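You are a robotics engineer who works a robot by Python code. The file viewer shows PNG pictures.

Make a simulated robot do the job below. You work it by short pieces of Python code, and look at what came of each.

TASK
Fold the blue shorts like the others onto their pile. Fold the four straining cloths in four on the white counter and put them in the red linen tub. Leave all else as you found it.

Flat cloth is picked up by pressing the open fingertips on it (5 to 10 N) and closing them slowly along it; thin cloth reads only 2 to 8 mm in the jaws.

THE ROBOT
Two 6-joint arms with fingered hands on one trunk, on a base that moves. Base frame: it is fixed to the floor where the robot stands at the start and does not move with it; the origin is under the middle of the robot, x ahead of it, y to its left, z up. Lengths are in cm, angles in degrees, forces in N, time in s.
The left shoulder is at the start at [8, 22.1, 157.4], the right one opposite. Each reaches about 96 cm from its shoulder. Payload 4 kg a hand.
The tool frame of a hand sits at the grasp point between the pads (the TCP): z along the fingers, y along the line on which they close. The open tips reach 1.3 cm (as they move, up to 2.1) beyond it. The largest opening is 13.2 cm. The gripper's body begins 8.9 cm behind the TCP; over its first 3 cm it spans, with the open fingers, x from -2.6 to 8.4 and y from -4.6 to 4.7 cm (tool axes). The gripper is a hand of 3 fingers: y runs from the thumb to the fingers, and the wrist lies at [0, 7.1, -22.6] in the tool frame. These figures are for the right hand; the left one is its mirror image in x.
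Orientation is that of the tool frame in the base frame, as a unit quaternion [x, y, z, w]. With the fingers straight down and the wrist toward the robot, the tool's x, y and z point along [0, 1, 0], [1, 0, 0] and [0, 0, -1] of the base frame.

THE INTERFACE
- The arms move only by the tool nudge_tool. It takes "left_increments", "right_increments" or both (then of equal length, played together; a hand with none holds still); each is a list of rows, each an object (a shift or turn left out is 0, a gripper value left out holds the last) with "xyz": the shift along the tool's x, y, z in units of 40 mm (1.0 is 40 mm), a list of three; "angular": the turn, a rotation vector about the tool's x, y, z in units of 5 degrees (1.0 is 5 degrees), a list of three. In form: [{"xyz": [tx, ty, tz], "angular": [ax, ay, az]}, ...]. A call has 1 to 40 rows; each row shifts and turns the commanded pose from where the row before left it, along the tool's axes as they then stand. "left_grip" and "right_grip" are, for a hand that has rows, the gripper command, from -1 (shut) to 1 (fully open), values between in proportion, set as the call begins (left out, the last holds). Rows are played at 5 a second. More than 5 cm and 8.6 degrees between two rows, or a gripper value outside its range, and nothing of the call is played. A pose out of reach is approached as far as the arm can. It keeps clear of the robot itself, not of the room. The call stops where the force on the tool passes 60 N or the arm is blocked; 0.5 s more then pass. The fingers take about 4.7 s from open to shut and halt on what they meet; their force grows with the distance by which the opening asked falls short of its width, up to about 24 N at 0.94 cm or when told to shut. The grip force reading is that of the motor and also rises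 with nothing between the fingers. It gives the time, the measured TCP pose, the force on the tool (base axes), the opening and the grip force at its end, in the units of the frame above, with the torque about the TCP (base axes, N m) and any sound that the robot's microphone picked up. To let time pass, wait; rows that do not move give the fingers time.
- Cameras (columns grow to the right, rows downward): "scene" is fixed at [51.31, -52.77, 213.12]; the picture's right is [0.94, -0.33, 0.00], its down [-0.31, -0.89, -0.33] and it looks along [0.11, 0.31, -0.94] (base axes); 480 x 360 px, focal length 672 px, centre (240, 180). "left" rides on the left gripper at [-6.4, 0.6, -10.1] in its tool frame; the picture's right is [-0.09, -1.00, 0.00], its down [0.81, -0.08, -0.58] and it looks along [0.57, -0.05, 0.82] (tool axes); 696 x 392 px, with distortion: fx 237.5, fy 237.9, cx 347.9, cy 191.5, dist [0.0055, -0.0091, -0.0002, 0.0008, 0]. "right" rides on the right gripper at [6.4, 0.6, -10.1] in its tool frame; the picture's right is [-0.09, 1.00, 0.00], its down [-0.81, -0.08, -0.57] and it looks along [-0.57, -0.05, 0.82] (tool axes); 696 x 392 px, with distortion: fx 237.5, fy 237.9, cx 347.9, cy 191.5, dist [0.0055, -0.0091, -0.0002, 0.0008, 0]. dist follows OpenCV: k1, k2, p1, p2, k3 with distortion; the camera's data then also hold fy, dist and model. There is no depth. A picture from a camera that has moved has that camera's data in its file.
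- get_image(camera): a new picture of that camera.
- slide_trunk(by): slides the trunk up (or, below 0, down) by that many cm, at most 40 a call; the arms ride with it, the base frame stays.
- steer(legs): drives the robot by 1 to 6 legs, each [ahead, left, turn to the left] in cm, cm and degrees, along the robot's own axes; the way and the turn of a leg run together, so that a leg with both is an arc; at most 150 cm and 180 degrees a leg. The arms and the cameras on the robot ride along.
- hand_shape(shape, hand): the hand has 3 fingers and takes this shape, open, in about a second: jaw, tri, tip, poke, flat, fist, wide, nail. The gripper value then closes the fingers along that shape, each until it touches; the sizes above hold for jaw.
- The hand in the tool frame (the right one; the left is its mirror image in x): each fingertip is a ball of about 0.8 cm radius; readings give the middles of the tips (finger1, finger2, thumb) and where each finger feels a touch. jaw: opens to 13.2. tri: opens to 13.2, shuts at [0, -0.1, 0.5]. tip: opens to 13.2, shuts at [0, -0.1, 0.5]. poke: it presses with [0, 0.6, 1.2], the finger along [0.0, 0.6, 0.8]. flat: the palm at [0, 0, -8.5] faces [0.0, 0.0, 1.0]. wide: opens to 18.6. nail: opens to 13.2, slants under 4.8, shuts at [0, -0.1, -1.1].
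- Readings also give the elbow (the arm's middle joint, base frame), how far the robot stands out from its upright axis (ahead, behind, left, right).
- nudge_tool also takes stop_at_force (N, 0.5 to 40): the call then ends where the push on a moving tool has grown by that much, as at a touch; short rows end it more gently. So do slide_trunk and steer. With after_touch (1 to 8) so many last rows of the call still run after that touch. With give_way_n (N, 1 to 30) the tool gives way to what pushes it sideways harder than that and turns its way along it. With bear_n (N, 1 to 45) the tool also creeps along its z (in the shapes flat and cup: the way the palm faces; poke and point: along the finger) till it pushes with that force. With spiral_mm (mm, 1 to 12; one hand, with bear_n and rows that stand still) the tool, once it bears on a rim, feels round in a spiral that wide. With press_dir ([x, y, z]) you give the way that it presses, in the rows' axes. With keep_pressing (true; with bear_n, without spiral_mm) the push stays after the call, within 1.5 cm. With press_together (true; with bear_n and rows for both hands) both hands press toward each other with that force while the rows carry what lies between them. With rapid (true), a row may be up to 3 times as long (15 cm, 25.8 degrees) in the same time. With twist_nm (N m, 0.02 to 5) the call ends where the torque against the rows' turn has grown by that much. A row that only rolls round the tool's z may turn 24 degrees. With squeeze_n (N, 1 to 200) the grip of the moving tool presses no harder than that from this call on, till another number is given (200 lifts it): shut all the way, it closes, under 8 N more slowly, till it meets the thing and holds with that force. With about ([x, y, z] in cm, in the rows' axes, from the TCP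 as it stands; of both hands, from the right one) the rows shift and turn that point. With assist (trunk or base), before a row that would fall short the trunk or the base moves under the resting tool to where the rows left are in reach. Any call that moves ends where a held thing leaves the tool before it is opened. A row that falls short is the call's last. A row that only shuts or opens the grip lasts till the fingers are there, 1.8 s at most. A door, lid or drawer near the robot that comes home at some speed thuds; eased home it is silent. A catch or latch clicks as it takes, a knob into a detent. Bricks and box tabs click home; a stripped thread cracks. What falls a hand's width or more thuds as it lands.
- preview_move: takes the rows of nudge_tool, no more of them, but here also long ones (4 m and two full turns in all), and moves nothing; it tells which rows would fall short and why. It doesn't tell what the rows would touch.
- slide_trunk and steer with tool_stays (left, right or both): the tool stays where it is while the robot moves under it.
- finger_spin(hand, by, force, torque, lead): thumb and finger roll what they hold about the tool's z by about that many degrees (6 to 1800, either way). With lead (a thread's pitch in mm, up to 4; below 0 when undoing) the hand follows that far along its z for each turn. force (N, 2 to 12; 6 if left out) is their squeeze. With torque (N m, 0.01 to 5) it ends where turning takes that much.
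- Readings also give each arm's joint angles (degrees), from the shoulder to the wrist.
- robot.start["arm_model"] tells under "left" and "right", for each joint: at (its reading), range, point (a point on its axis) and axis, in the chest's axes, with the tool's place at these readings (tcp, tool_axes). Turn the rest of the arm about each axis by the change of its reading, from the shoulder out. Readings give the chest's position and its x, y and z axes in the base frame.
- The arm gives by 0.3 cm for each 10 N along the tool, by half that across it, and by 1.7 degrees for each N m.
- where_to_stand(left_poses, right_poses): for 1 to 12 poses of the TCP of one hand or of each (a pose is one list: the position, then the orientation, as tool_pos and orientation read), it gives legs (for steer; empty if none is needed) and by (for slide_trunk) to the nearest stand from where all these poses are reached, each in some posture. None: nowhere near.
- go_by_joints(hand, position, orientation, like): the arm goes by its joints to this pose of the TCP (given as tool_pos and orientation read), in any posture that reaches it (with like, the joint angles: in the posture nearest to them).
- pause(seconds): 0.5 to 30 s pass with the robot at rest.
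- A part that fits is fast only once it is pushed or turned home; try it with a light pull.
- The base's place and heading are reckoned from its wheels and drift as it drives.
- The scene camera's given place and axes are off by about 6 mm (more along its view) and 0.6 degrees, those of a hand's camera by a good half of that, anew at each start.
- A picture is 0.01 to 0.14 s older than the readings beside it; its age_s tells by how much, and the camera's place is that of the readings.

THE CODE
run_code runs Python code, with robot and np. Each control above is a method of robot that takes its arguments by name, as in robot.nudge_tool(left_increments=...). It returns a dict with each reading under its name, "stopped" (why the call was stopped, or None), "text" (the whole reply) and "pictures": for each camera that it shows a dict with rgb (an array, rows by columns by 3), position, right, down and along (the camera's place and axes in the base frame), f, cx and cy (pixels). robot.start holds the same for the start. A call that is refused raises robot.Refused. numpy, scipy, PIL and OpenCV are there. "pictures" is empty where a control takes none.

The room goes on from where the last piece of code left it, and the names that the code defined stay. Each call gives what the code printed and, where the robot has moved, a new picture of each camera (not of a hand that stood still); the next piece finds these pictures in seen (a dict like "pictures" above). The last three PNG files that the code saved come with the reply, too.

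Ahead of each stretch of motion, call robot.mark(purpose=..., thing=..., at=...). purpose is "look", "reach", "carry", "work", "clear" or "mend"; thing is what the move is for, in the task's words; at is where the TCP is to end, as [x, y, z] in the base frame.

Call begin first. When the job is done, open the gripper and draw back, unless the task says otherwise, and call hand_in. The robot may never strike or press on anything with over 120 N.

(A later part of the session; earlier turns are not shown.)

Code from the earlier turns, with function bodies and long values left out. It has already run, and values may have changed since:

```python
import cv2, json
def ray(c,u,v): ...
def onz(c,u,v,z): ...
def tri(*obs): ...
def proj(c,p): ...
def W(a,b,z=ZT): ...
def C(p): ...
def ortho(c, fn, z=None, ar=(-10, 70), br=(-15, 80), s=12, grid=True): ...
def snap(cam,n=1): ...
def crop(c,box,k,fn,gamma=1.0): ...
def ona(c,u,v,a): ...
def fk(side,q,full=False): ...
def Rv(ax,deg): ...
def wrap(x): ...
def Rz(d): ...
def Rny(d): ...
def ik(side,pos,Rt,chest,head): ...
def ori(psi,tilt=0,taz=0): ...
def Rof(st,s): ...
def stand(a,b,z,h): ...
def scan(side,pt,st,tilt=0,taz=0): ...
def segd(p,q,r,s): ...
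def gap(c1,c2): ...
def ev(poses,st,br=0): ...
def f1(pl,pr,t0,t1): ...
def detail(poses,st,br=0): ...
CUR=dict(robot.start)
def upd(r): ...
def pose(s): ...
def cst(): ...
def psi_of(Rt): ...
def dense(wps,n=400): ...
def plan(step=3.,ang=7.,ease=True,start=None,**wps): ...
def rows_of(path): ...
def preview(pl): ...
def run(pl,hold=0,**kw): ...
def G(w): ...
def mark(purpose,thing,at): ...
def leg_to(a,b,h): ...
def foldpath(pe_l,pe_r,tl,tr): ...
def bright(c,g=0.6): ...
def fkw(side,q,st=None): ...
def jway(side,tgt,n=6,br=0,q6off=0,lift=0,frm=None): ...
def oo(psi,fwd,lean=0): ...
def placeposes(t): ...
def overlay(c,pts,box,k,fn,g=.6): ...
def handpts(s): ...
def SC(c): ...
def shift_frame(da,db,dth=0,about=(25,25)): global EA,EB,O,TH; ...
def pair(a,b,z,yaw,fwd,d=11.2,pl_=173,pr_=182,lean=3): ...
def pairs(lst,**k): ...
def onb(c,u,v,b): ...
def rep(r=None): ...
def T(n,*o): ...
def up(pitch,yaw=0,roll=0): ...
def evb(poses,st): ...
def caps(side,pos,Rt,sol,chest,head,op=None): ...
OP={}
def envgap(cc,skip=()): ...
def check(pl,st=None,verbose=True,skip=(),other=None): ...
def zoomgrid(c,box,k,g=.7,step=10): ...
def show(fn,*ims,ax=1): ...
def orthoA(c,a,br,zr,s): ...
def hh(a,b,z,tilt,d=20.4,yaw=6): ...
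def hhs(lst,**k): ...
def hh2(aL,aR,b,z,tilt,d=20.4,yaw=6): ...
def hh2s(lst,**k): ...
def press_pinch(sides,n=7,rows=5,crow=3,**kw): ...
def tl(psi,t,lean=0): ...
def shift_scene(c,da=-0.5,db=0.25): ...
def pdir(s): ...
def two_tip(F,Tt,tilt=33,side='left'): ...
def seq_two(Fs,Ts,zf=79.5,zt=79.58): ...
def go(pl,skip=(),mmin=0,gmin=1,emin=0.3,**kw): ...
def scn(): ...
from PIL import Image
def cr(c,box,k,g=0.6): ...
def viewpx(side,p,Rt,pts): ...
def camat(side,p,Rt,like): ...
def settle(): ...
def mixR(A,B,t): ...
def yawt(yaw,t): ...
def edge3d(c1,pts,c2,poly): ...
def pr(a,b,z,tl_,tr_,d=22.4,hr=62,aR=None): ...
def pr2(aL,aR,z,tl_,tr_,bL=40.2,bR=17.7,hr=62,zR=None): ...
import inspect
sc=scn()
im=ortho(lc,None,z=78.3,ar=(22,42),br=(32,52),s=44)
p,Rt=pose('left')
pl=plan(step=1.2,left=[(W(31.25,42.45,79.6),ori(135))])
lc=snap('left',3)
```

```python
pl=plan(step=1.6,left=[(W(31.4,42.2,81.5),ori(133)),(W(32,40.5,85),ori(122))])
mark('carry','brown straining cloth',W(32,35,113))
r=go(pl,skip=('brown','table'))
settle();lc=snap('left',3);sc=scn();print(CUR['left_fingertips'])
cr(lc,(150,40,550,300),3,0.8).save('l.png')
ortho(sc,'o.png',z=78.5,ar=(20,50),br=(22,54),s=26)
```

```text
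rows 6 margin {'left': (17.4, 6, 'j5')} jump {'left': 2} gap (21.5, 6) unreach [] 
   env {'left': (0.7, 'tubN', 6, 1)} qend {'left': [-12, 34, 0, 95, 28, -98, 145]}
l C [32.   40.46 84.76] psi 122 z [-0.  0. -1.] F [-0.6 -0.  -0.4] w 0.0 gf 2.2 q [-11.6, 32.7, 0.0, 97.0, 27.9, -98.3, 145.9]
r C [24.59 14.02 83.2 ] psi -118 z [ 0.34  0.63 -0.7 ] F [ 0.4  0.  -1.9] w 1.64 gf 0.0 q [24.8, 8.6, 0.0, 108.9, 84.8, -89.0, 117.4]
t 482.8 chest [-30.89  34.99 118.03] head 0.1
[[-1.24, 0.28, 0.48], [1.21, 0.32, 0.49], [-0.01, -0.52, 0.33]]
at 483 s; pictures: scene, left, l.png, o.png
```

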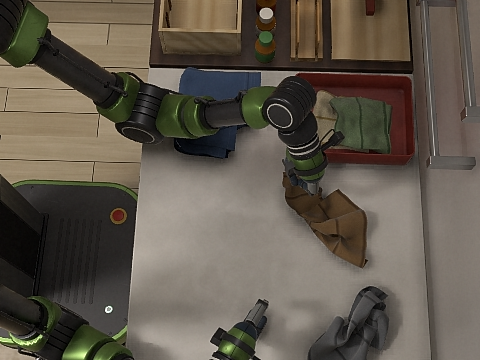

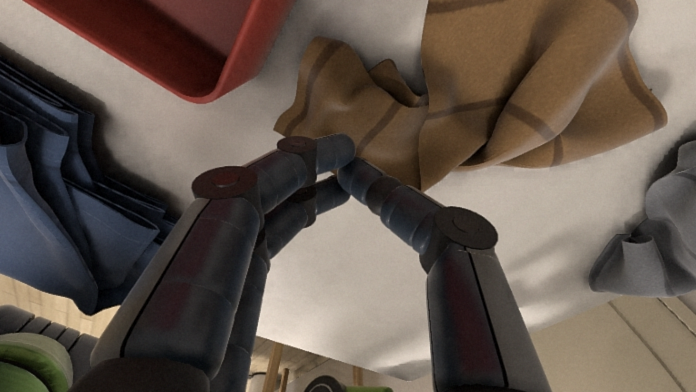

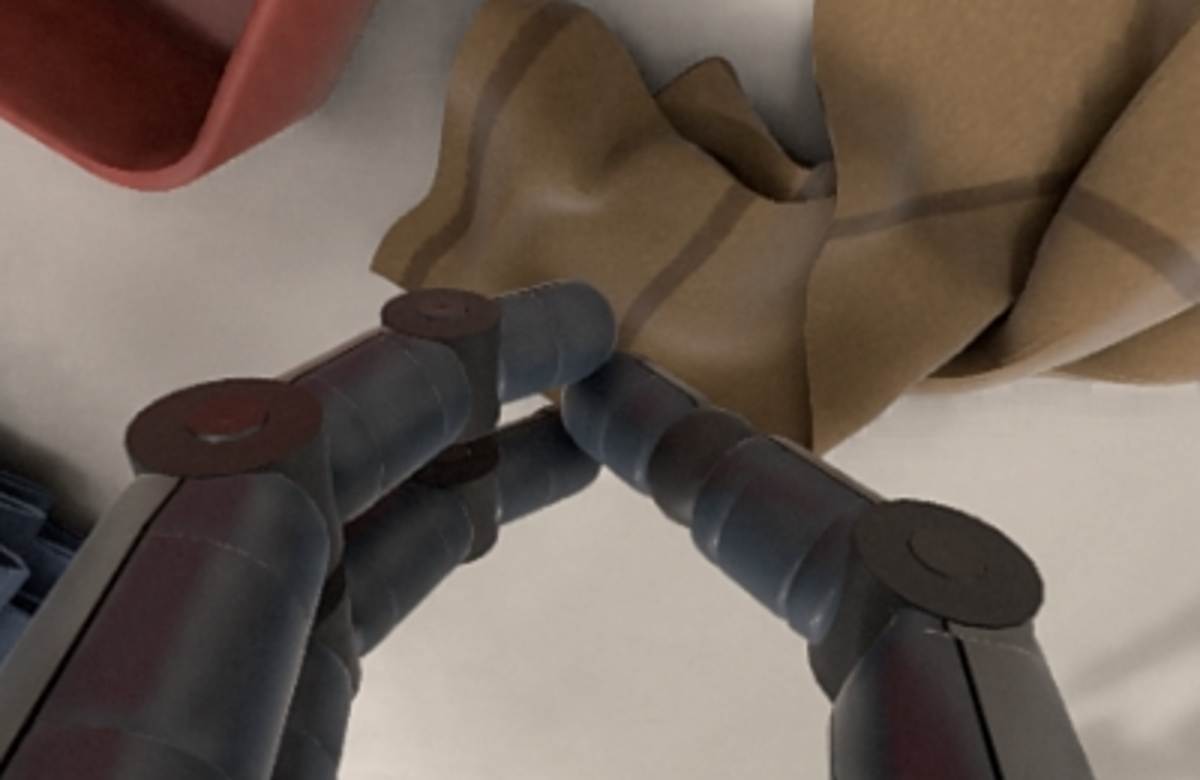

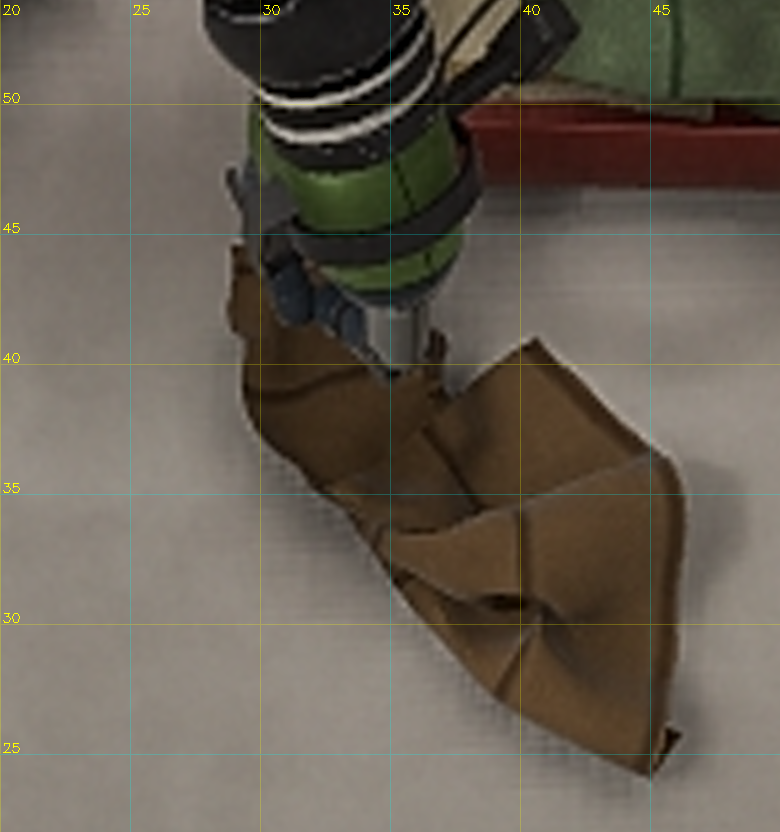

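```python
import linecache
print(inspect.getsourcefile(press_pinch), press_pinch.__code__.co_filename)
ks=[k for k in linecache.cache if 'site-packages' not in k and '/lib/' not in k]
print(len(ks),ks[:5],ks[-3:])
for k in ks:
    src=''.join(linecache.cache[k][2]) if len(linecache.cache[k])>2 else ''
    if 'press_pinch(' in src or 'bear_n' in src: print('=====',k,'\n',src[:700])
```

```text
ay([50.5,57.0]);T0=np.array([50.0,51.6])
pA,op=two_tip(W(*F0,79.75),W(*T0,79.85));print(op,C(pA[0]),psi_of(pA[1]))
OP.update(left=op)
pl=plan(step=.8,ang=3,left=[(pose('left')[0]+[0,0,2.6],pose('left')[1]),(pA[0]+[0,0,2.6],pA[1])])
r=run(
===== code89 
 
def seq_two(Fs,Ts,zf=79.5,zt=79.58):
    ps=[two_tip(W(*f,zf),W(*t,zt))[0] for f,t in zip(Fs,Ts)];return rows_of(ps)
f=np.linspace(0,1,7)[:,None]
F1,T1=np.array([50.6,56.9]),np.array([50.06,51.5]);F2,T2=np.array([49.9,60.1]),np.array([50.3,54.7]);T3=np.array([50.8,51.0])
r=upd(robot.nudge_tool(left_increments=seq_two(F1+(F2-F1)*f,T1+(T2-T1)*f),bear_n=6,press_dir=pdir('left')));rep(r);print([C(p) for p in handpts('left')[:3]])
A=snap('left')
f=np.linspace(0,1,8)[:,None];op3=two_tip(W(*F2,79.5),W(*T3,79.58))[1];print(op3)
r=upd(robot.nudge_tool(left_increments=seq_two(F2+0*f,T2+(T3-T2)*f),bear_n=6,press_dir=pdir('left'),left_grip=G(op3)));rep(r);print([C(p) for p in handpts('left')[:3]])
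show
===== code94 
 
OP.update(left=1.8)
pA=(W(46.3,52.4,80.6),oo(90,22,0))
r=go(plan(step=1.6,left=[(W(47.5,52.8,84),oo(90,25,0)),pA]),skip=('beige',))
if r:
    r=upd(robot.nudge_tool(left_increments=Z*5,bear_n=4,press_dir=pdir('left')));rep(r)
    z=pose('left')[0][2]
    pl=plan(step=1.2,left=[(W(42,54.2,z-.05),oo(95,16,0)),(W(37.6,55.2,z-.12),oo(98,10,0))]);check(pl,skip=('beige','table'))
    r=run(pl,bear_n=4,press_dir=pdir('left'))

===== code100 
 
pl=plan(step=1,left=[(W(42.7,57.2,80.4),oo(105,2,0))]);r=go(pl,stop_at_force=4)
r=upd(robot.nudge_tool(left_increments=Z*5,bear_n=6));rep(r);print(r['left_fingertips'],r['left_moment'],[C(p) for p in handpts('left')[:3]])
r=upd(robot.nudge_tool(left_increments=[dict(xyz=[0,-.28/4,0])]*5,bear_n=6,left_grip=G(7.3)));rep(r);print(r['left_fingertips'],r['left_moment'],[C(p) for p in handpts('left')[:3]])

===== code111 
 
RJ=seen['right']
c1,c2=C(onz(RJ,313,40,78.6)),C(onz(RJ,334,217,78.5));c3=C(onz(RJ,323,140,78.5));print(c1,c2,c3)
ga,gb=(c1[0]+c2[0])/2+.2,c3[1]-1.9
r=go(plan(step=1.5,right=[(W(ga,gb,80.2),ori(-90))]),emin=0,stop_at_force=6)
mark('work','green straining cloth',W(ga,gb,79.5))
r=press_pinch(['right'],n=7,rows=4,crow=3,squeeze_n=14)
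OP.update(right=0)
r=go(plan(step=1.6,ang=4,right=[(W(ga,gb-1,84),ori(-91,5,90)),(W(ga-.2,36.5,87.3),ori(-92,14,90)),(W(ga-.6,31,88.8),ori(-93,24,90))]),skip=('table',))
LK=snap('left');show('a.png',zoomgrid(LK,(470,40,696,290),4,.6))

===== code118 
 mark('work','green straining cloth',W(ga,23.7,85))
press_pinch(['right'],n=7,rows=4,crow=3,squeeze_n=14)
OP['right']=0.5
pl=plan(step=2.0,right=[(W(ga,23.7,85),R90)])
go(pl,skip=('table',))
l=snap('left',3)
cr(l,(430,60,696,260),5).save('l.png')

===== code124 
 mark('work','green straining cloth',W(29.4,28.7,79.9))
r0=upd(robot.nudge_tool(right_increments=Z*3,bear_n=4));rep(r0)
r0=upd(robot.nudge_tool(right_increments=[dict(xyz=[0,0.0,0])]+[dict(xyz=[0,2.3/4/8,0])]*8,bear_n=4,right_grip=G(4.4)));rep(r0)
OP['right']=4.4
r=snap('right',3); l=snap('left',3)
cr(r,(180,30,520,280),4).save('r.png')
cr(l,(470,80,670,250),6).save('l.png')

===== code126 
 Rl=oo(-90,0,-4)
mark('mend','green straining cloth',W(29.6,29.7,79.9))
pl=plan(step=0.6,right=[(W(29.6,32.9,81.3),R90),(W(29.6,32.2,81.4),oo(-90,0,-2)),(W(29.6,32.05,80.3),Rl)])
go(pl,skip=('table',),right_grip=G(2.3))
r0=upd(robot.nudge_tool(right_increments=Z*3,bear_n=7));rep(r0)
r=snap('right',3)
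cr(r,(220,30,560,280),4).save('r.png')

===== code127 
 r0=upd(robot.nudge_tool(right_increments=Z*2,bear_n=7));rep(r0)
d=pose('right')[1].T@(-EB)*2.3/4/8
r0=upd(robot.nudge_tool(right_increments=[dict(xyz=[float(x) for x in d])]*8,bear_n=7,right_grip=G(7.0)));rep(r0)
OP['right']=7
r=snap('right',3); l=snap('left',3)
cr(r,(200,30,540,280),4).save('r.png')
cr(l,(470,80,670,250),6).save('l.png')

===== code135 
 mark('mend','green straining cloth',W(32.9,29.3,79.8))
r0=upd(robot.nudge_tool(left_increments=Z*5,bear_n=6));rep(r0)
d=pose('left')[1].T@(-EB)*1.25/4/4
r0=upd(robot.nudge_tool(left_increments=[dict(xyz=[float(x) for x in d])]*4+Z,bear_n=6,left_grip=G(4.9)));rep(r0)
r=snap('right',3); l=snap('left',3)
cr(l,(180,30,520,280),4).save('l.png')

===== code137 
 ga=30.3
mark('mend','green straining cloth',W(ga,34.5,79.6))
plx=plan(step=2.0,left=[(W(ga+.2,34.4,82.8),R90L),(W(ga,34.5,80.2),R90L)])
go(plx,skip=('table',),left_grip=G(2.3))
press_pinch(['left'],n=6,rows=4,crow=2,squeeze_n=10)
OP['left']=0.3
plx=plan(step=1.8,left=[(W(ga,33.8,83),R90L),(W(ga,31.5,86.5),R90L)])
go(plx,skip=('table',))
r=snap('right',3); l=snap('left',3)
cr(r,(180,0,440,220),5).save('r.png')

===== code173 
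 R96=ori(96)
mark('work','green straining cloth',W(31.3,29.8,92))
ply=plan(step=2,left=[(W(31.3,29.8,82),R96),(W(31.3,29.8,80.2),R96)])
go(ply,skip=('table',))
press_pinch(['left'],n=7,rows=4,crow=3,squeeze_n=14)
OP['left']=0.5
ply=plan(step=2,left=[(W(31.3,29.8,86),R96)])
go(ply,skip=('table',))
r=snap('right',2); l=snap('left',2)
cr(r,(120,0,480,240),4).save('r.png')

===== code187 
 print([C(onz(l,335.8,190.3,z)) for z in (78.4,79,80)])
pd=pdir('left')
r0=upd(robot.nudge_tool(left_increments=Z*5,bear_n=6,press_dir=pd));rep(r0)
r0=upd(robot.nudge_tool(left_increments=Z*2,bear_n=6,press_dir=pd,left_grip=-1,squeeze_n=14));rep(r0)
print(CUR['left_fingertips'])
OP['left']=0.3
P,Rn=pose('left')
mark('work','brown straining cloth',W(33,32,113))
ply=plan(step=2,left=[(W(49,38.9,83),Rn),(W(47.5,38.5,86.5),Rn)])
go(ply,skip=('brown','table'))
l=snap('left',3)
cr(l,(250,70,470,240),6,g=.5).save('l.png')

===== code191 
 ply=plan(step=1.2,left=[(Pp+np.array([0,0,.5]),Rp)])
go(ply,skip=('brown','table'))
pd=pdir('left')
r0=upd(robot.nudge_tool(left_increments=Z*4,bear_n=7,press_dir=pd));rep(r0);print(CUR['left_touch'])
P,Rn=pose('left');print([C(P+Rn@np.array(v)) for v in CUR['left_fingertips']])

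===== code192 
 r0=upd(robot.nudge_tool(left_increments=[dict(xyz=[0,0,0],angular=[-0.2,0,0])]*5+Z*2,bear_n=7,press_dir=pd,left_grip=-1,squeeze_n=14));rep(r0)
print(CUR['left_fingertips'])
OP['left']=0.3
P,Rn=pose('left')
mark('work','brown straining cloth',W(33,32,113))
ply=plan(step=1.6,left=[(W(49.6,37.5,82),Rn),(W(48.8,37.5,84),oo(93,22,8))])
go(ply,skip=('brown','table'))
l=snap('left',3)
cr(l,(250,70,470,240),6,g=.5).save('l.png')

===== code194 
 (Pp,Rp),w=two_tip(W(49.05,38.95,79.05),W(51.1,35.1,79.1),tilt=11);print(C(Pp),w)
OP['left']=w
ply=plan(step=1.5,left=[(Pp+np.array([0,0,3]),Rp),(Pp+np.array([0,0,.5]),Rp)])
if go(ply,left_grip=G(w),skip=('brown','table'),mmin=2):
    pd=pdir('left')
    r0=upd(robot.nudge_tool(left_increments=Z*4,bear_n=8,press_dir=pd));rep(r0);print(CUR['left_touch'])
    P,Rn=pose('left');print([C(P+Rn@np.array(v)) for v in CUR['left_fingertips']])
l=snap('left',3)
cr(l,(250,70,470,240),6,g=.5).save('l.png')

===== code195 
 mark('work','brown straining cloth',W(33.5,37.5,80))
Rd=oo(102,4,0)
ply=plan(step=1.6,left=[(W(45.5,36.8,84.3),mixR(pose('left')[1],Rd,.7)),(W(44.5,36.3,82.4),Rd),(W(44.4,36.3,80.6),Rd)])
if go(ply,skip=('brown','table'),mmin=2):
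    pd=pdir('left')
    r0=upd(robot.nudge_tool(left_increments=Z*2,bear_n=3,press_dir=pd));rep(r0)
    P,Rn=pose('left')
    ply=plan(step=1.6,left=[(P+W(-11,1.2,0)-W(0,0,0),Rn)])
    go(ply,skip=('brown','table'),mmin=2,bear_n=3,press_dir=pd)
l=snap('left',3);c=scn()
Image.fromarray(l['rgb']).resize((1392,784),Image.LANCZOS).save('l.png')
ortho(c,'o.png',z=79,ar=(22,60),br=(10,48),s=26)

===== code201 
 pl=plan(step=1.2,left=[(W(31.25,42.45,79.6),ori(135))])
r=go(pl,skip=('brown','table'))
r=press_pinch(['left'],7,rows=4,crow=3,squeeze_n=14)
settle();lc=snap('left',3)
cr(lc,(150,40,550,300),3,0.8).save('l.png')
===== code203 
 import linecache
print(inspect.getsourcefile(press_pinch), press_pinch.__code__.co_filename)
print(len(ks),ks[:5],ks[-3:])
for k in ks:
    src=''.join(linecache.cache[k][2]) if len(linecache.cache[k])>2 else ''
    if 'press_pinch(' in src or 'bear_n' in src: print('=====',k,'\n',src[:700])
at 483 s; pictures: none, as the robot has not moved
```

```python
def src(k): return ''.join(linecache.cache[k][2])
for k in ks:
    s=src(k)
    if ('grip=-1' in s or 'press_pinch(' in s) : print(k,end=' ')
print()
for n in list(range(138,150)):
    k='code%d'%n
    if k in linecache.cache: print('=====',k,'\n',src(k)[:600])
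```

```text
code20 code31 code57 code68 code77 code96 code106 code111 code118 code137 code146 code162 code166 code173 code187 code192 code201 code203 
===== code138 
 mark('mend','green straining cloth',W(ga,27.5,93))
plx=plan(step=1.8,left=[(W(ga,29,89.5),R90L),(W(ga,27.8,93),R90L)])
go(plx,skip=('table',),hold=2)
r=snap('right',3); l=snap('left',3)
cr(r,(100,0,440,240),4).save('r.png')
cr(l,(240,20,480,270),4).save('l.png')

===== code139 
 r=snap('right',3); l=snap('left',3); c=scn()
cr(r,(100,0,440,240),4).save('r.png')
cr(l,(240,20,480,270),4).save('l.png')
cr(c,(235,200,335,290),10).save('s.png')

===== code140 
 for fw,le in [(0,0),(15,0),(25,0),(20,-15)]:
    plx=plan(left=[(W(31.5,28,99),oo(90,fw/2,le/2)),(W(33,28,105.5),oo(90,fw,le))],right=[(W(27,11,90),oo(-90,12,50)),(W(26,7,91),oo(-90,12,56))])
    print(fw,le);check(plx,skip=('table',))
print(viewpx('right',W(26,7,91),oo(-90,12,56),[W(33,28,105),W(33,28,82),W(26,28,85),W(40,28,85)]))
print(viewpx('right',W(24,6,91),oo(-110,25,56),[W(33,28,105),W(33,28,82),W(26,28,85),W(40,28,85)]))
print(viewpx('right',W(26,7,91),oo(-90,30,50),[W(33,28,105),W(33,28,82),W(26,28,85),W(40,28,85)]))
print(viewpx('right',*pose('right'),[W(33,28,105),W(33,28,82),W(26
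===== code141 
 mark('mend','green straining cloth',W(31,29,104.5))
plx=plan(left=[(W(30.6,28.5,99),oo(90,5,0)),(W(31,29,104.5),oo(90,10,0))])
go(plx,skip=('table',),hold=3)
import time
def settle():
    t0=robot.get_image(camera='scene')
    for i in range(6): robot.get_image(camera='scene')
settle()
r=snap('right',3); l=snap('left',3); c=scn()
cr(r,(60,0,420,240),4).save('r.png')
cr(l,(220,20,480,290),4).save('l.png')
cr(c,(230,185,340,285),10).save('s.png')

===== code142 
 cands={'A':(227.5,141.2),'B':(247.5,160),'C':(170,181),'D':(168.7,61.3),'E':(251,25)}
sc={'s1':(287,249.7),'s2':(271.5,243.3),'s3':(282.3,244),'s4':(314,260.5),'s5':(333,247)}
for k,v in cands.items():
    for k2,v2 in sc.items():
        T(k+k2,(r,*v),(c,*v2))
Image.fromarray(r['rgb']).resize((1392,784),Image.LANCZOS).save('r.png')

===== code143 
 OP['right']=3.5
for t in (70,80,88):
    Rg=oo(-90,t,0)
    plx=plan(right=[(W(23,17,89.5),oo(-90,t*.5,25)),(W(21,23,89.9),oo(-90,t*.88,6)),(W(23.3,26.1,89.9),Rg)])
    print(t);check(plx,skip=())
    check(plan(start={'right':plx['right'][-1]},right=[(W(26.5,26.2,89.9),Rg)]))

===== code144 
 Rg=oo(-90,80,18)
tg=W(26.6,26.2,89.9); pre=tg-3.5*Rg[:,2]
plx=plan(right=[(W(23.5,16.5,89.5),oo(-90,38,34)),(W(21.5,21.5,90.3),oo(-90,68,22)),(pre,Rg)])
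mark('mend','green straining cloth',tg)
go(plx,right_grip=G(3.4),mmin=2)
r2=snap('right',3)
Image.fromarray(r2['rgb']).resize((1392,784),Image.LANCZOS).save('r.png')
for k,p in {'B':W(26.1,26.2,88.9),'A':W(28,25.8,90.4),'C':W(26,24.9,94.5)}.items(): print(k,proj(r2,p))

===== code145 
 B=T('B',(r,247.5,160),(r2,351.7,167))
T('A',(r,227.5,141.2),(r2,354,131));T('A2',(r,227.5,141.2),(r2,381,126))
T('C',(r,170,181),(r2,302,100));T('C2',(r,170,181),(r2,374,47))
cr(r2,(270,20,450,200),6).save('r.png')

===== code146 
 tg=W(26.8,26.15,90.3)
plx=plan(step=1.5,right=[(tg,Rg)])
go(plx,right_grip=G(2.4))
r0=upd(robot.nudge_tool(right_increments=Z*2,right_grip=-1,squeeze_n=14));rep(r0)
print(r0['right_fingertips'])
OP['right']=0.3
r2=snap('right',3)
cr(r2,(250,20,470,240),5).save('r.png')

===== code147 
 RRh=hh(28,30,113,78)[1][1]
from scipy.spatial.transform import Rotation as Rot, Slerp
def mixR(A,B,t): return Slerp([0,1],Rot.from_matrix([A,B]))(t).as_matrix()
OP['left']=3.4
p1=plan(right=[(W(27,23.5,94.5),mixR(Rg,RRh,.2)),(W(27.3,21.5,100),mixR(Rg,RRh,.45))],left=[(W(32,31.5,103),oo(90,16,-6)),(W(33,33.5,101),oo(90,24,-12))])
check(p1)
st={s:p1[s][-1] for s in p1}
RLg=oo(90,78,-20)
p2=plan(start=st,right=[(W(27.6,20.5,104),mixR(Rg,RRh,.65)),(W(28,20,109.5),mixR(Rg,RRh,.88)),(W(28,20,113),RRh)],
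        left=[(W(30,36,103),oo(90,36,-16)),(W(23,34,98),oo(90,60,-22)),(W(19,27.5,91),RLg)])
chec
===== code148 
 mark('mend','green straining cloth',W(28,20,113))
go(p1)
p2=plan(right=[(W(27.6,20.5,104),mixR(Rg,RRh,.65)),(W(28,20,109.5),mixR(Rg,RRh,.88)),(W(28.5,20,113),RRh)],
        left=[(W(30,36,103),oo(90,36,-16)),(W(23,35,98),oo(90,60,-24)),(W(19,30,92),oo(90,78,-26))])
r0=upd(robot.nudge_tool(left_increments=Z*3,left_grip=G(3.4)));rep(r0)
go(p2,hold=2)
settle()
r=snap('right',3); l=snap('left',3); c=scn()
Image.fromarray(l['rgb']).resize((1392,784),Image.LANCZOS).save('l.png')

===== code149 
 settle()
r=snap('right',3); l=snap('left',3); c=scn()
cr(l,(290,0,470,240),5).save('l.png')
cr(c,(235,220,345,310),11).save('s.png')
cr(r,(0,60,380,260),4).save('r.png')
at 483 s; pictures: none, as the robot has not moved
```

```python
for ps in (45,52,60,68):
  for t in (0,4,8):
    Rg=ori(ps,t,ps-90)
    pl=plan(step=2.5,left=[(W(36.5,39.6,84.6),mixR(pose('left')[1],Rg,.5)),(W(40.8,38.6,82),Rg),(W(40.8,38.6,79.5),Rg)])
    print(ps,t);check(pl,skip=('brown','table'))
ortho(lc,'o2.png',z=78.4,ar=(26,46),br=(28,48),s=44)
```

```text
45 0
rows 14 margin {'left': (1.5, 10, 'j5')} jump {'left': 11} gap (20.6, 6) unreach [('l', 13), ('l', 14)] 
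   env {'left': (1.8, 'pile', 0, 1)} qend {'left': [-11, 67, 0, 26, 36, -112, 66]}
45 4
rows 14 margin {'left': (0.4, 12, 'j5')} jump {'left': 9} gap (20.6, 6) unreach [] 
   env {'left': (1.8, 'pile', 0, 1)} qend {'left': [-11, 62, 0, 31, 37, -111, 62]}
45 8
rows 14 margin {'left': (-0.1, 12, 'j5')} jump {'left': 8} gap (20.6, 6) unreach [] 
   env {'left': (1.8, 'pile', 0, 1)} qend {'left': [-10, 57, 0, 40, 40, -113, 63]}
52 0
rows 13 margin {'left': (3.6, 10, 'j5')} jump {'left': 9} gap (20.7, 6) unreach [] 
   env {'left': (1.8, 'pile', 0, 1)} qend {'left': [-11, 65, 0, 25, 37, -107, 69]}
52 4
rows 13 margin {'left': (2.6, 11, 'j5')} jump {'left': 8} gap (20.7, 5) unreach [] 
   env {'left': (1.8, 'pile', 0, 1)} qend {'left': [-10, 59, 0, 38, 39, -110, 70]}
52 8
rows 13 margin {'left': (2.6, 11, 'j5')} jump {'left': 8} gap (20.7, 5) unreach [] 
   env {'left': (1.8, 'pile', 0, 1)} qend {'left': [-10, 54, 0, 46, 41, -110, 70]}
60 0
rows 12 margin {'left': (5.9, 10, 'j5')} jump {'left': 8} gap (20.9, 6) unreach [] 
   env {'left': (1.8, 'pile', 0, 1)} qend {'left': [-11, 60, 0, 34, 39, -106, 78]}
60 4
rows 12 margin {'left': (5.6, 10, 'j5')} jump {'left': 8} gap (20.9, 6) unreach [] 
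   env {'left': (1.8, 'pile', 0, 1)} qend {'left': [-10, 55, 0, 44, 41, -107, 78]}
60 8
rows 12 margin {'left': (6.0, 10, 'j5')} jump {'left': 8} gap (20.8, 5) unreach [] 
   env {'left': (1.8, 'pile', 0, 1)} qend {'left': [-10, 52, 0, 51, 42, -107, 78]}
68 0
rows 11 margin {'left': (8.7, 9, 'j5')} jump {'left': 8} gap (21.1, 5) unreach [] 
   env {'left': (1.8, 'pile', 0, 1)} qend {'left': [-10, 57, 0, 41, 41, -104, 86]}
68 4
rows 11 margin {'left': (8.9, 9, 'j5')} jump {'left': 8} gap (21.0, 4) unreach [] 
   env {'left': (1.8, 'pile', 0, 1)} qend {'left': [-10, 53, 0, 49, 41, -104, 86]}
68 8
rows 11 margin {'left': (9.6, 9, 'j5')} jump {'left': 8} gap (21.0, 5) unreach [] 
   env {'left': (1.8, 'pile', 0, 1)} qend {'left': [-10, 49, 0, 56, 42, -103, 86]}
at 483 s; pictures: o2.png
```

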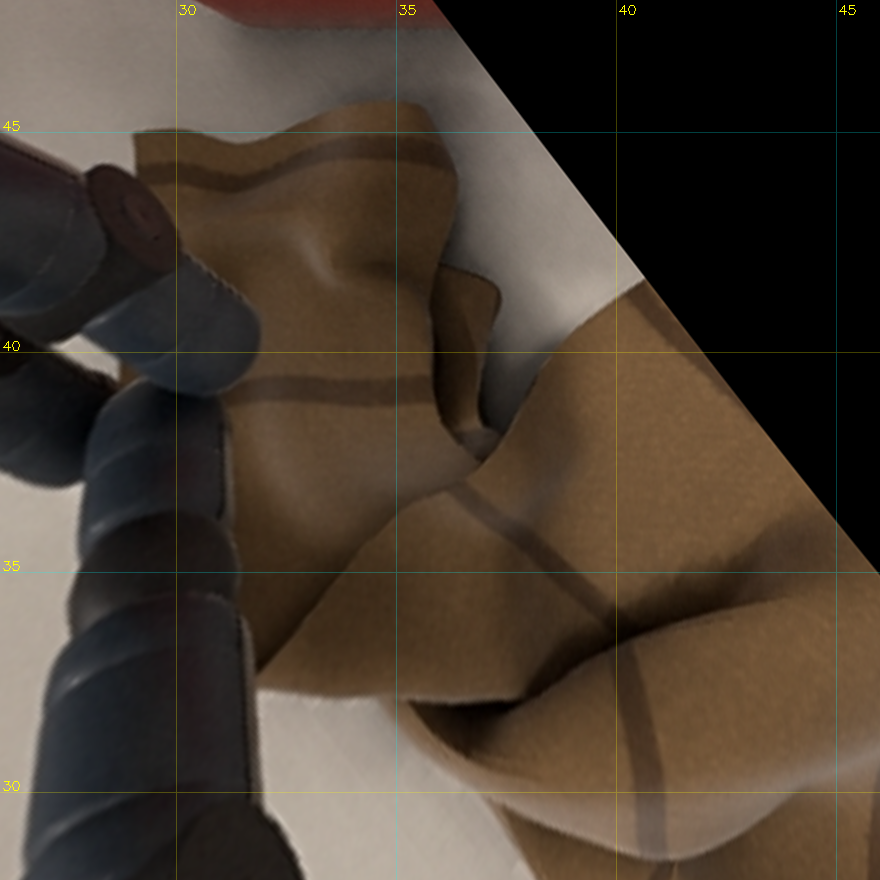

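```python
Rg=ori(54,1,-36)
pl=plan(step=2.5,left=[(W(36.5,39.4,84.8),mixR(pose('left')[1],Rg,.55)),(W(40.8,38.4,82.2),Rg)])
mark('mend','brown straining cloth corner',W(40.8,38.4,79.5))
r=go(pl,skip=('brown','table'),left_grip=G(3.0),mmin=2)
settle();sc=scn();lc0=lc;lc=snap('left',3)
def tips_ortho(c,side,ar,br,s=44,z=78.3,fn='o2.png',extra=()):
    im=ortho(c,None,z=z,ar=ar,br=br,s=s);p,Rt=pose(side)
    for t in CUR[side+'_fingertips']:
        q=C(p+Rt@np.array(t));print(q);cv2.circle(im,(int((q[0]-ar[0])*s),int((br[1]-q[1])*s)),int(.8*s),(0,255,0),1)
    Image.fromarray(im).save(fn)
tips_ortho(lc,'left',(30,50),(28,48))
cr(lc,(0,0,696,392),2,0.8).save('l.png')
```

```text
rows 12 margin {'left': (2.7, 10, 'j5')} jump {'left': 8} gap (20.5, 6) unreach [] 
   env {'left': (1.8, 'pile', 0, 1)} qend {'left': [-11, 62, 0, 36, 39, -111, 75]}
l C [40.83 38.35 82.13] psi 54 z [ 0.01 -0.02 -1.  ] F [-0.5 -0.1  0.1] w 3.0 gf 0.0 q [-10.4, 60.2, 0.0, 39.8, 39.9, -113.3, 75.7]
r C [24.59 14.01 83.19] psi -118 z [ 0.34  0.63 -0.7 ] F [ 0.   0.4 -2. ] w 1.64 gf 0.0 q [24.8, 8.6, 0.0, 109.0, 84.8, -89.0, 117.4]
t 486.0 chest [-30.84  34.98 118.04] head 0.1
[43.11 39.43 81.56]
[41.23 40.97 81.6 ]
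[39.32 36.34 81.78]
at 486 s; pictures: scene, left, o2.png, l.png
```

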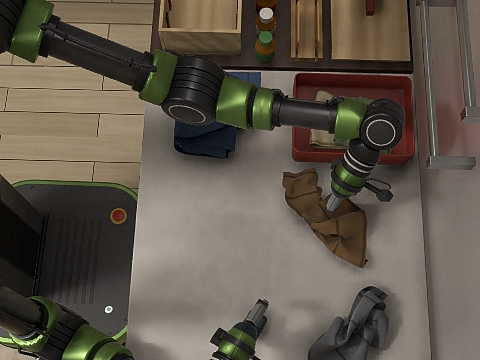

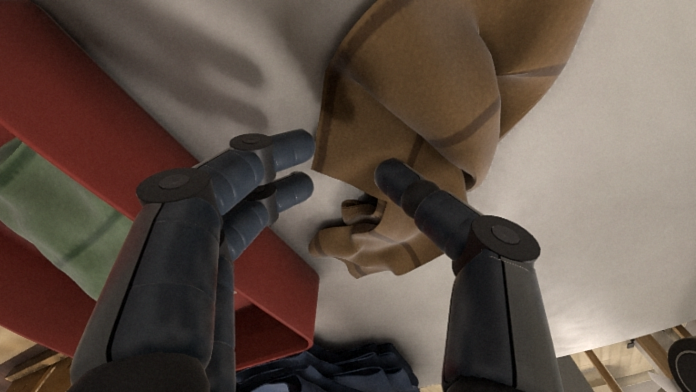

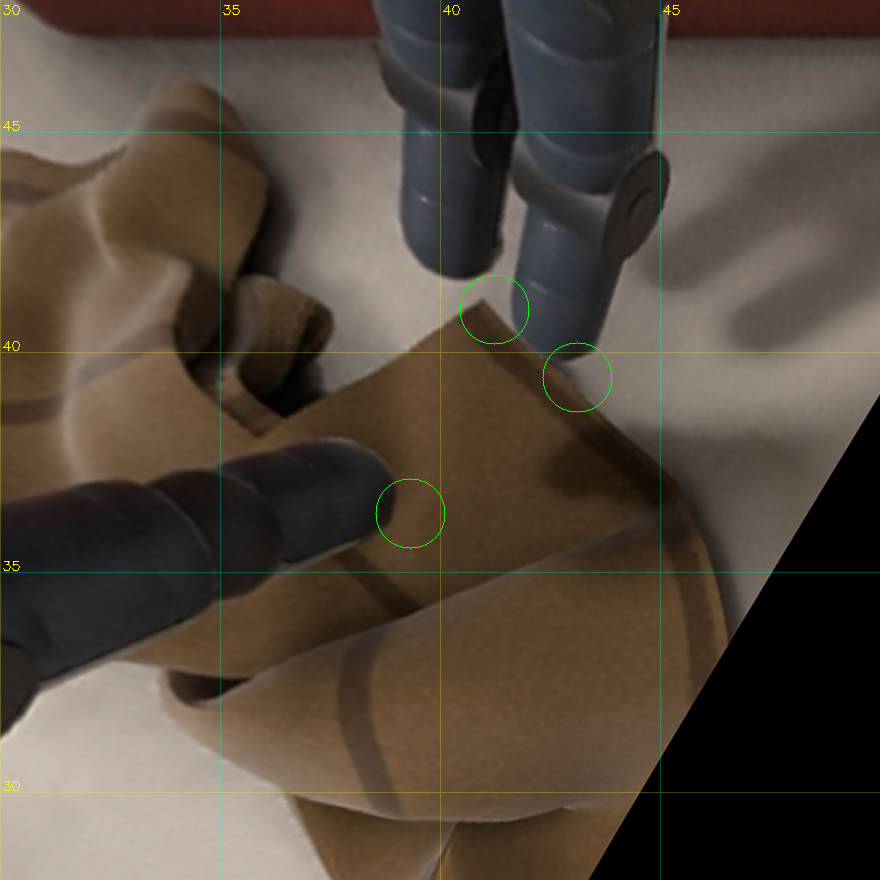

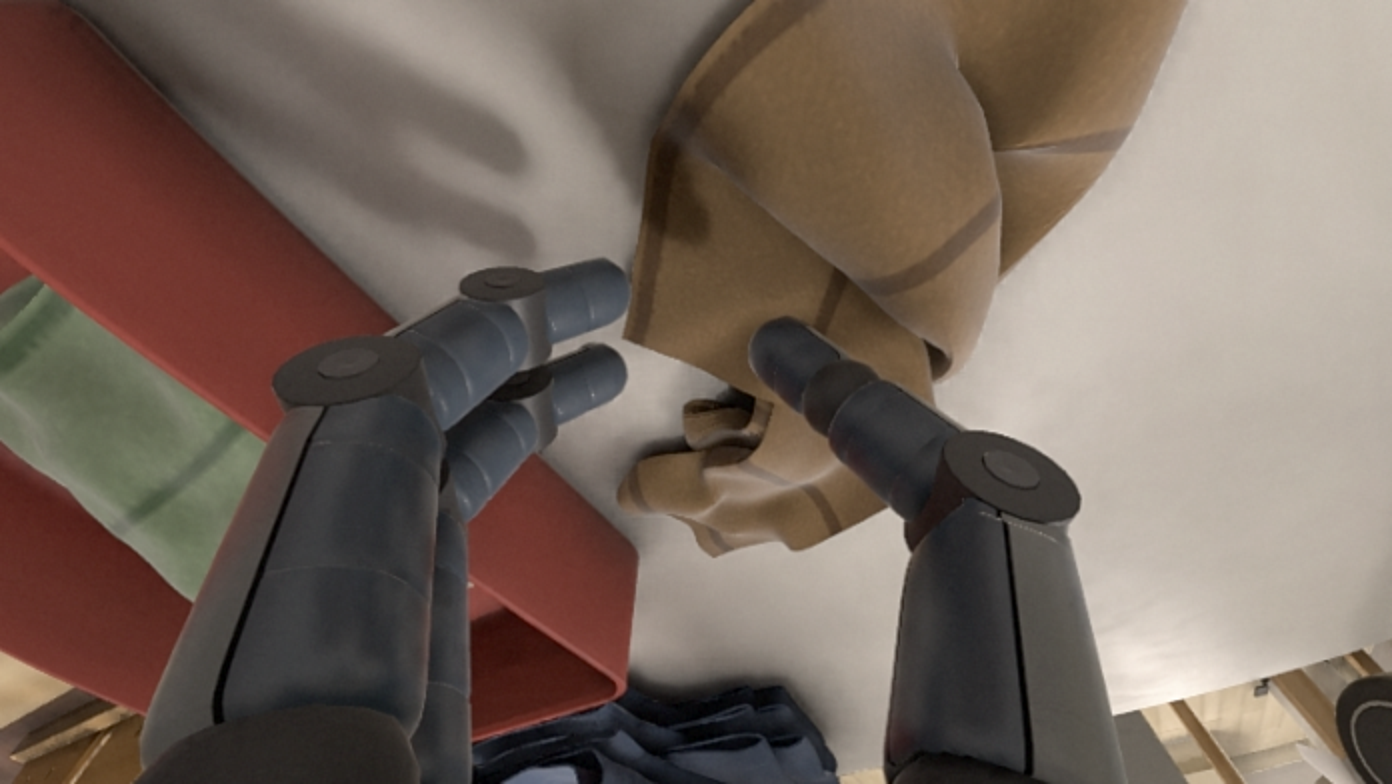

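```python
pl=plan(step=1.3,left=[(W(40.8,37.7,80.8),Rg),(W(40.8,37.7,79.7),Rg)])
r=go(pl,skip=('brown','table'),mmin=1)
r=press_pinch(['left'],7,rows=4,crow=3,squeeze_n=14)
lc=snap('left',3)
cr(lc,(200,40,500,260),4,0.7).save('l.png')
```

```text
rows 4 margin {'left': (4.4, 1, 'j5')} jump {'left': 1} gap (20.3, 3) unreach [] 
   env {'left': (2.8, 'rail1', 1, 1)} qend {'left': [-11, 62, 0, 31, 38, -107, 72]}
l C [40.86 37.67 79.72] psi 54 z [ 0.02 -0.   -1.  ] F [-0.8  0.   0.1] w 3.0 gf 0.0 q [-11.2, 60.1, 0.0, 36.1, 38.5, -109.5, 73.9]
r C [24.59 14.01 83.19] psi -118 z [ 0.34  0.63 -0.7 ] F [ 0.2  0.4 -1.7] w 1.64 gf 0.0 q [24.8, 8.6, 0.0, 109.0, 84.8, -89.0, 117.4]
t 487.1 chest [-30.83  34.98 118.04] head 0.1
l C [40.85 37.69 79.48] psi 54 z [ 0.02 -0.01 -1.  ] F [-1.4  0.7  8.2] w 3.04 gf 0.0 q [-11.2, 60.2, 0.0, 35.4, 38.3, -109.0, 73.4]
r C [24.57 14.01 83.19] psi -118 z [ 0.34  0.63 -0.7 ] F [ 0.3  0.2 -1.8] w 1.64 gf 0.1 q [24.8, 8.6, 0.0, 108.9, 84.8, -89.0, 117.3]
t 488.3 chest [-30.93  34.99 118.04] head 0.1
l C [40.93 37.69 79.46] psi 54 z [ 0.02 -0.01 -1.  ] F [-0.4  0.4  7.3] w 0.0 gf 14.0 q [-11.1, 60.5, 0.0, 34.8, 38.3, -108.7, 73.2]
r C [24.56 14.01 83.23] psi -118 z [ 0.34  0.63 -0.7 ] F [ 0.2  0.3 -1.9] w 1.64 gf 0.0 q [24.8, 8.6, 0.0, 109.0, 84.8, -89.0, 117.4]
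t 491.2 chest [-30.92  34.98 118.04] head 0.1
{'left': [[-1.16, 0.3, 0.55], [1.18, 0.4, 0.45], [0.03, -0.78, 0.47]]}
at 491 s; pictures: scene, left, l.png
```

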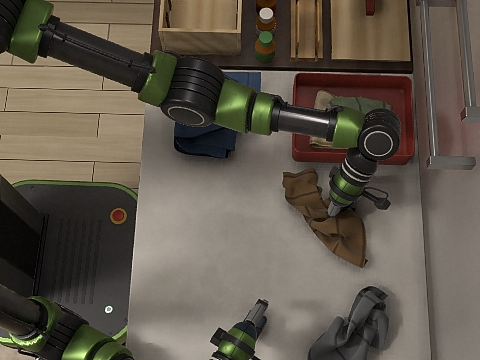

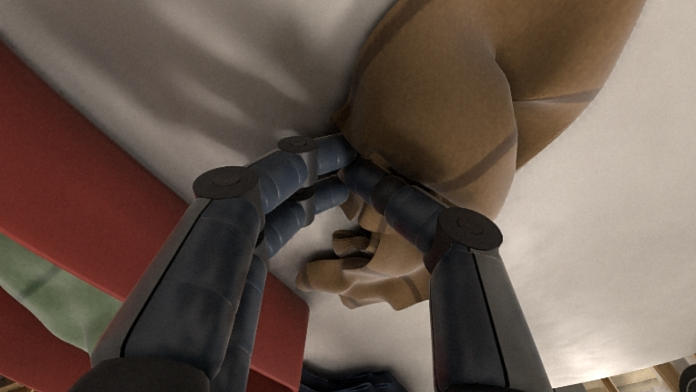

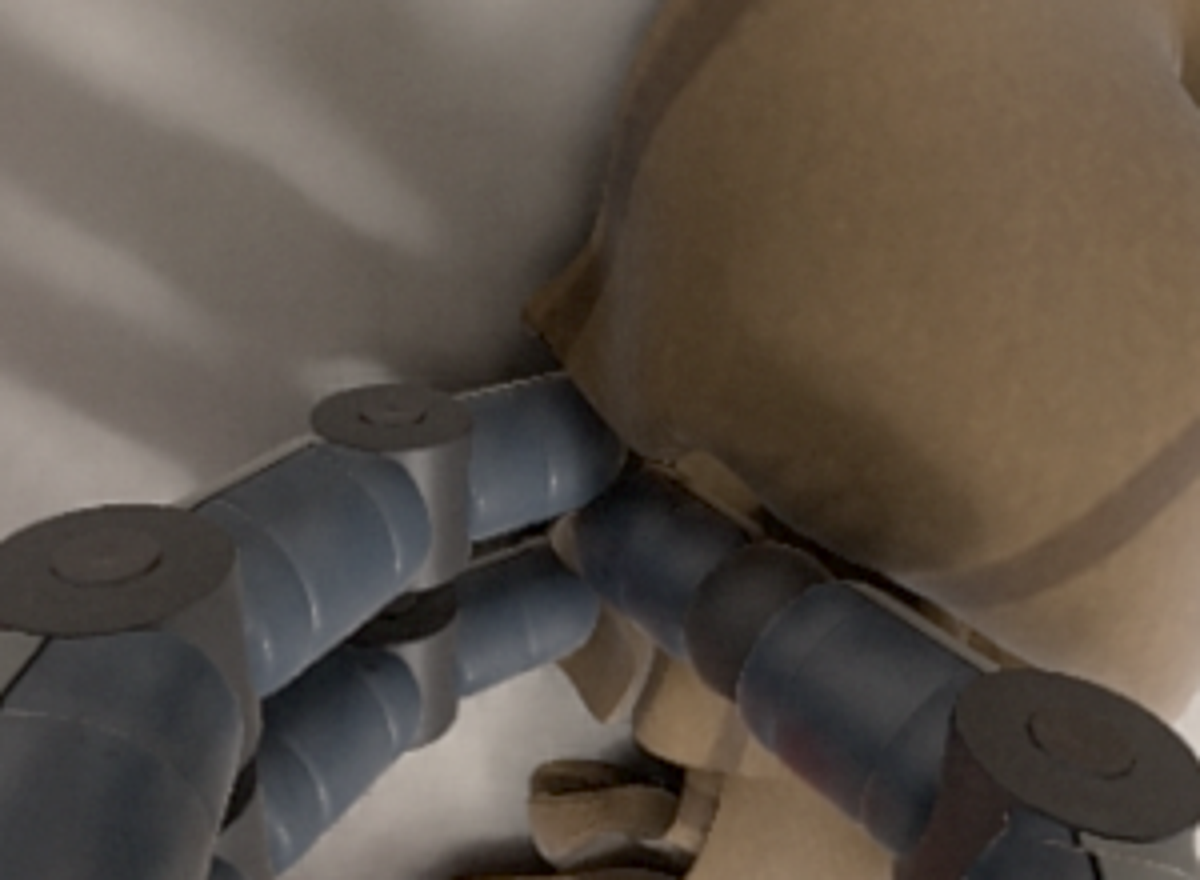

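```python
OP['left']=0.3
for end in [(W(31,36,90),oo(0,55)),(W(30,36,88),oo(0,62)),(W(30,36,92),oo(0,62))]:
    pl=plan(step=2.2,left=[(W(40,37.5,83.5),oo(48,8)),(W(36.5,37,87.5),oo(24,32)),end])
    check(pl,skip=('brown','table'))
ch,hd=cst()
for dz in (20,24,28):
  for t in (55,65,78):
    so=ik('left',W(30,36,114),oo(0,t),ch+[0,0,dz],hd);print(dz,t,[(np.round(x[0]).astype(int).tolist(),round(x[1])) for x in so][:2])
```

```text
rows 13 margin {'left': (-12.8, 9, 'j5')} jump {'left': 11} gap (13.6, 13) unreach [] 
   env {'left': (2.6, 'pile', 0, 9)} qend {'left': [-28, 25, 0, 112, -8, -124, 22]}
rows 14 margin {'left': (-11.9, 8, 'j5')} jump {'left': 10} gap (12.7, 13) unreach [] 
   env {'left': (2.6, 'pile', 0, 9)} qend {'left': [-30, 18, 0, 116, -12, -115, 23]}
rows 14 margin {'left': (-12.3, 9, 'j5')} jump {'left': 10} gap (14.2, 13) unreach [] 
   env {'left': (2.6, 'pile', 0, 9)} qend {'left': [-30, 22, 0, 118, -13, -121, 22]}
20 55 [([-29, 29, 0, 115, -9, -131, 22], -16), ([-29, 29, 0, 115, 171, 131, -158], -16)]
20 65 [([-31, 23, 0, 120, -14, -120, 21], -5), ([-31, 23, 0, 120, 166, 120, -159], -5)]
20 78 [([-33, 15, 0, 123, -20, -104, 22], 11), ([-33, 15, 0, 123, 160, 104, -158], 4)]
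24 55 [([-29, 24, 0, 114, -9, -125, 23], -10), ([-29, 24, 0, 114, 171, 125, -157], -10)]
24 65 [([-31, 18, 0, 118, -14, -114, 23], 1), ([-31, 18, 0, 118, 166, 114, -157], -2)]
24 78 [([-33, 11, 0, 120, -20, -97, 24], 18), ([-33, 11, 0, 120, 160, 97, -156], 4)]
28 55 [([-29, 20, 0, 112, -8, -119, 24], -4), ([-29, 20, 0, 112, 172, 119, -156], -8)]
28 65 [([-31, 15, 0, 115, -13, -108, 24], 7), ([-31, 15, 0, 115, 167, 108, -156], -3)]
28 78 [([-33, 8, 0, 117, -20, -91, 27], 24), ([-33, 8, 0, 117, 160, 91, -153], 4)]
at 491 s; pictures: none, as the robot has not moved
```

```python
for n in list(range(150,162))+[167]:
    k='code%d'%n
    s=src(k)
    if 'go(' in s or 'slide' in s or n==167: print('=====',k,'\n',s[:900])
ch,hd=cst()
for (a,b,z,t,cz) in [(23.3,40.5,102,78,137),(23,40.5,105,78,137),(23,40.5,118,78,150),(28,40.5,113,78,145),(30,40.5,113,70,145),(33,40.5,113,70,145),(33,42,113,60,148)]:
    so=ik('left',W(a,b,z),oo(0,t),np.r_[ch[:2],cz],hd);print(a,b,z,t,cz,[(np.round(x[0]).astype(int).tolist(),round(x[1])) for x in so][:1])
```

```text
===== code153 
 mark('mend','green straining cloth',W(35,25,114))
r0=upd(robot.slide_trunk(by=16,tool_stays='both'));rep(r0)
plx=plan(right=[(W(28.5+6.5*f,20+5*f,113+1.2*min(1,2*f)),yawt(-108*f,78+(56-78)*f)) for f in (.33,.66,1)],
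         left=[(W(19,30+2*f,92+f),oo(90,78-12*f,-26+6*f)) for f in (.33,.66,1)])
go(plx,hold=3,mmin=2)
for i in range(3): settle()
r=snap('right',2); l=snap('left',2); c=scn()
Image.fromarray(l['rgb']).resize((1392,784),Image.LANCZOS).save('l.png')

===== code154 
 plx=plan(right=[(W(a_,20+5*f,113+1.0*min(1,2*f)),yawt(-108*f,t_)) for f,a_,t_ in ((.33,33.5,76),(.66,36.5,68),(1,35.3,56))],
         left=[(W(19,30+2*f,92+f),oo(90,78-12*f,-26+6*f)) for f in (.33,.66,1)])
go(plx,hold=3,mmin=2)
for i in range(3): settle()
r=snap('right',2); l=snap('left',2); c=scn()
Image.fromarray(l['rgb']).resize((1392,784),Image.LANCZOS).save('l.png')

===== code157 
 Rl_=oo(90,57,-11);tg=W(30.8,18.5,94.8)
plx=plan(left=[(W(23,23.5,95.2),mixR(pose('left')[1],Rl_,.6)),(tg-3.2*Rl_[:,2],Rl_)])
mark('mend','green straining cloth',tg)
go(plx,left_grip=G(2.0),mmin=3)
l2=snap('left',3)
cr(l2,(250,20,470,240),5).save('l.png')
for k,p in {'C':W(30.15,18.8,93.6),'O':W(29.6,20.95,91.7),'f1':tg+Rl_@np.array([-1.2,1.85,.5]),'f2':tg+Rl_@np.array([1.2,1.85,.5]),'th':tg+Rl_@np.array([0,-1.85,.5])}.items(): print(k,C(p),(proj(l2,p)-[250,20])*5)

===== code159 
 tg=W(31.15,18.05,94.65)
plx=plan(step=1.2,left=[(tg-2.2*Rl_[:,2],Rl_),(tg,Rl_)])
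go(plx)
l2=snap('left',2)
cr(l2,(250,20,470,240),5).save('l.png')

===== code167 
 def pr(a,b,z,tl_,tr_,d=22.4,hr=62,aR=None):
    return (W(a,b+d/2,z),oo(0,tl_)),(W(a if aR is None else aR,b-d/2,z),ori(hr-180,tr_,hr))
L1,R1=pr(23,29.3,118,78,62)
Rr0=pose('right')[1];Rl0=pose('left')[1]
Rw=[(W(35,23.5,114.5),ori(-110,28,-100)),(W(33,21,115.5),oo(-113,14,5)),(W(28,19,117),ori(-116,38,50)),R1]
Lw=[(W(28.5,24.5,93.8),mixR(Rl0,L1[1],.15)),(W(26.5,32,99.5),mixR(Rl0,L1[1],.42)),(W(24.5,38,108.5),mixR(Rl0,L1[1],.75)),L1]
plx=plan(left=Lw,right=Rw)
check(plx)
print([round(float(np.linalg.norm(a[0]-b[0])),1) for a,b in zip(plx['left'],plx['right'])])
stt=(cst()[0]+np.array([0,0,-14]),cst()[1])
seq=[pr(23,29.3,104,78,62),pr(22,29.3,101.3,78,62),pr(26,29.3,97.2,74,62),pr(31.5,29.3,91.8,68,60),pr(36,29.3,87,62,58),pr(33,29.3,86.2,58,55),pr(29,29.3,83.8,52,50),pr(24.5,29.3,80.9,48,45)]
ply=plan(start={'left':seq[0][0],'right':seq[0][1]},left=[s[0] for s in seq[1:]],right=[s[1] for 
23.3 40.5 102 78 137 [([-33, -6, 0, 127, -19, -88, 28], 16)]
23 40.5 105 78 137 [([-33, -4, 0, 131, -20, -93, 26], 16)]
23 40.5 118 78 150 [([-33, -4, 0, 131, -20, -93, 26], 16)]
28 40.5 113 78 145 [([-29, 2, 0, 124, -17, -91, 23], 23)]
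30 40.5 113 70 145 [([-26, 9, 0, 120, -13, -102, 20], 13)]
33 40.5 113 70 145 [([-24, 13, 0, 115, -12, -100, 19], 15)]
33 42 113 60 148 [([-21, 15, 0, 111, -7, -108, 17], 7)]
at 491 s; pictures: none, as the robot has not moved
```

```python
ch,hd=cst()
for dz in (10,20,32):
    so=ik('right',*pose('right'),ch+[0,0,dz],hd);print(dz,[(np.round(x[0]).astype(int).tolist(),round(x[1])) for x in so][:1])
    p,Rt=pose('left');so=ik('left',p+[0,0,dz],Rt,ch+[0,0,dz],hd);x=min(so,key=lambda x:np.abs(x[0]-np.array(CUR['left_joint angles'])).sum())
    print(envgap(caps('left',p+[0,0,dz],Rt,x,ch+[0,0,dz],hd),('brown',)))
```

```text
10 [([25, 6, 0, 95, 86, -87, 101], 28)]
(3.5, 'rail1', 1)
20 [([25, 7, 0, 77, 86, -86, 84], 29)]
(2.9, 'rail2', 1)
32 [([25, 18, 0, 39, 89, -85, 57], 24)]
(3.6, 'rail2', 3)
at 491 s; pictures: none, as the robot has not moved
```

```python
mark('carry','brown straining cloth',W(40.9,37.7,110.5))
r0=upd(robot.slide_trunk(by=31,tool_stays='right'));rep(r0)
print(CUR['left_fingertips'])
settle()
r=snap('right',2); l=snap('left',2); c=scn()
Image.fromarray(r['rgb']).resize((1392,784),Image.LANCZOS).save('r.png')
Image.fromarray(l['rgb']).resize((1392,784),Image.LANCZOS).save('l.png')
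```

```text
l C [ 40.93  37.62 109.94] psi 54 z [ 0.02 -0.   -1.  ] F [-0.2 -0.3 -0.8] w 0.0 gf 14.0 q [-11.2, 60.0, 0.0, 35.2, 38.2, -108.6, 73.2]
r C [24.6  14.02 83.07] psi -118 z [ 0.34  0.63 -0.7 ] F [ 0.4  0.1 -2.1] w 1.64 gf 0.0 q [24.8, 14.9, 0.0, 46.3, 87.9, -85.2, 60.9]
t 496.2 chest [-30.72  34.95 148.98] head 0.1
[[-1.16, 0.3, 0.55], [1.18, 0.4, 0.45], [0.03, -0.78, 0.47]]
at 497 s; pictures: scene, left, r.png, l.png
```

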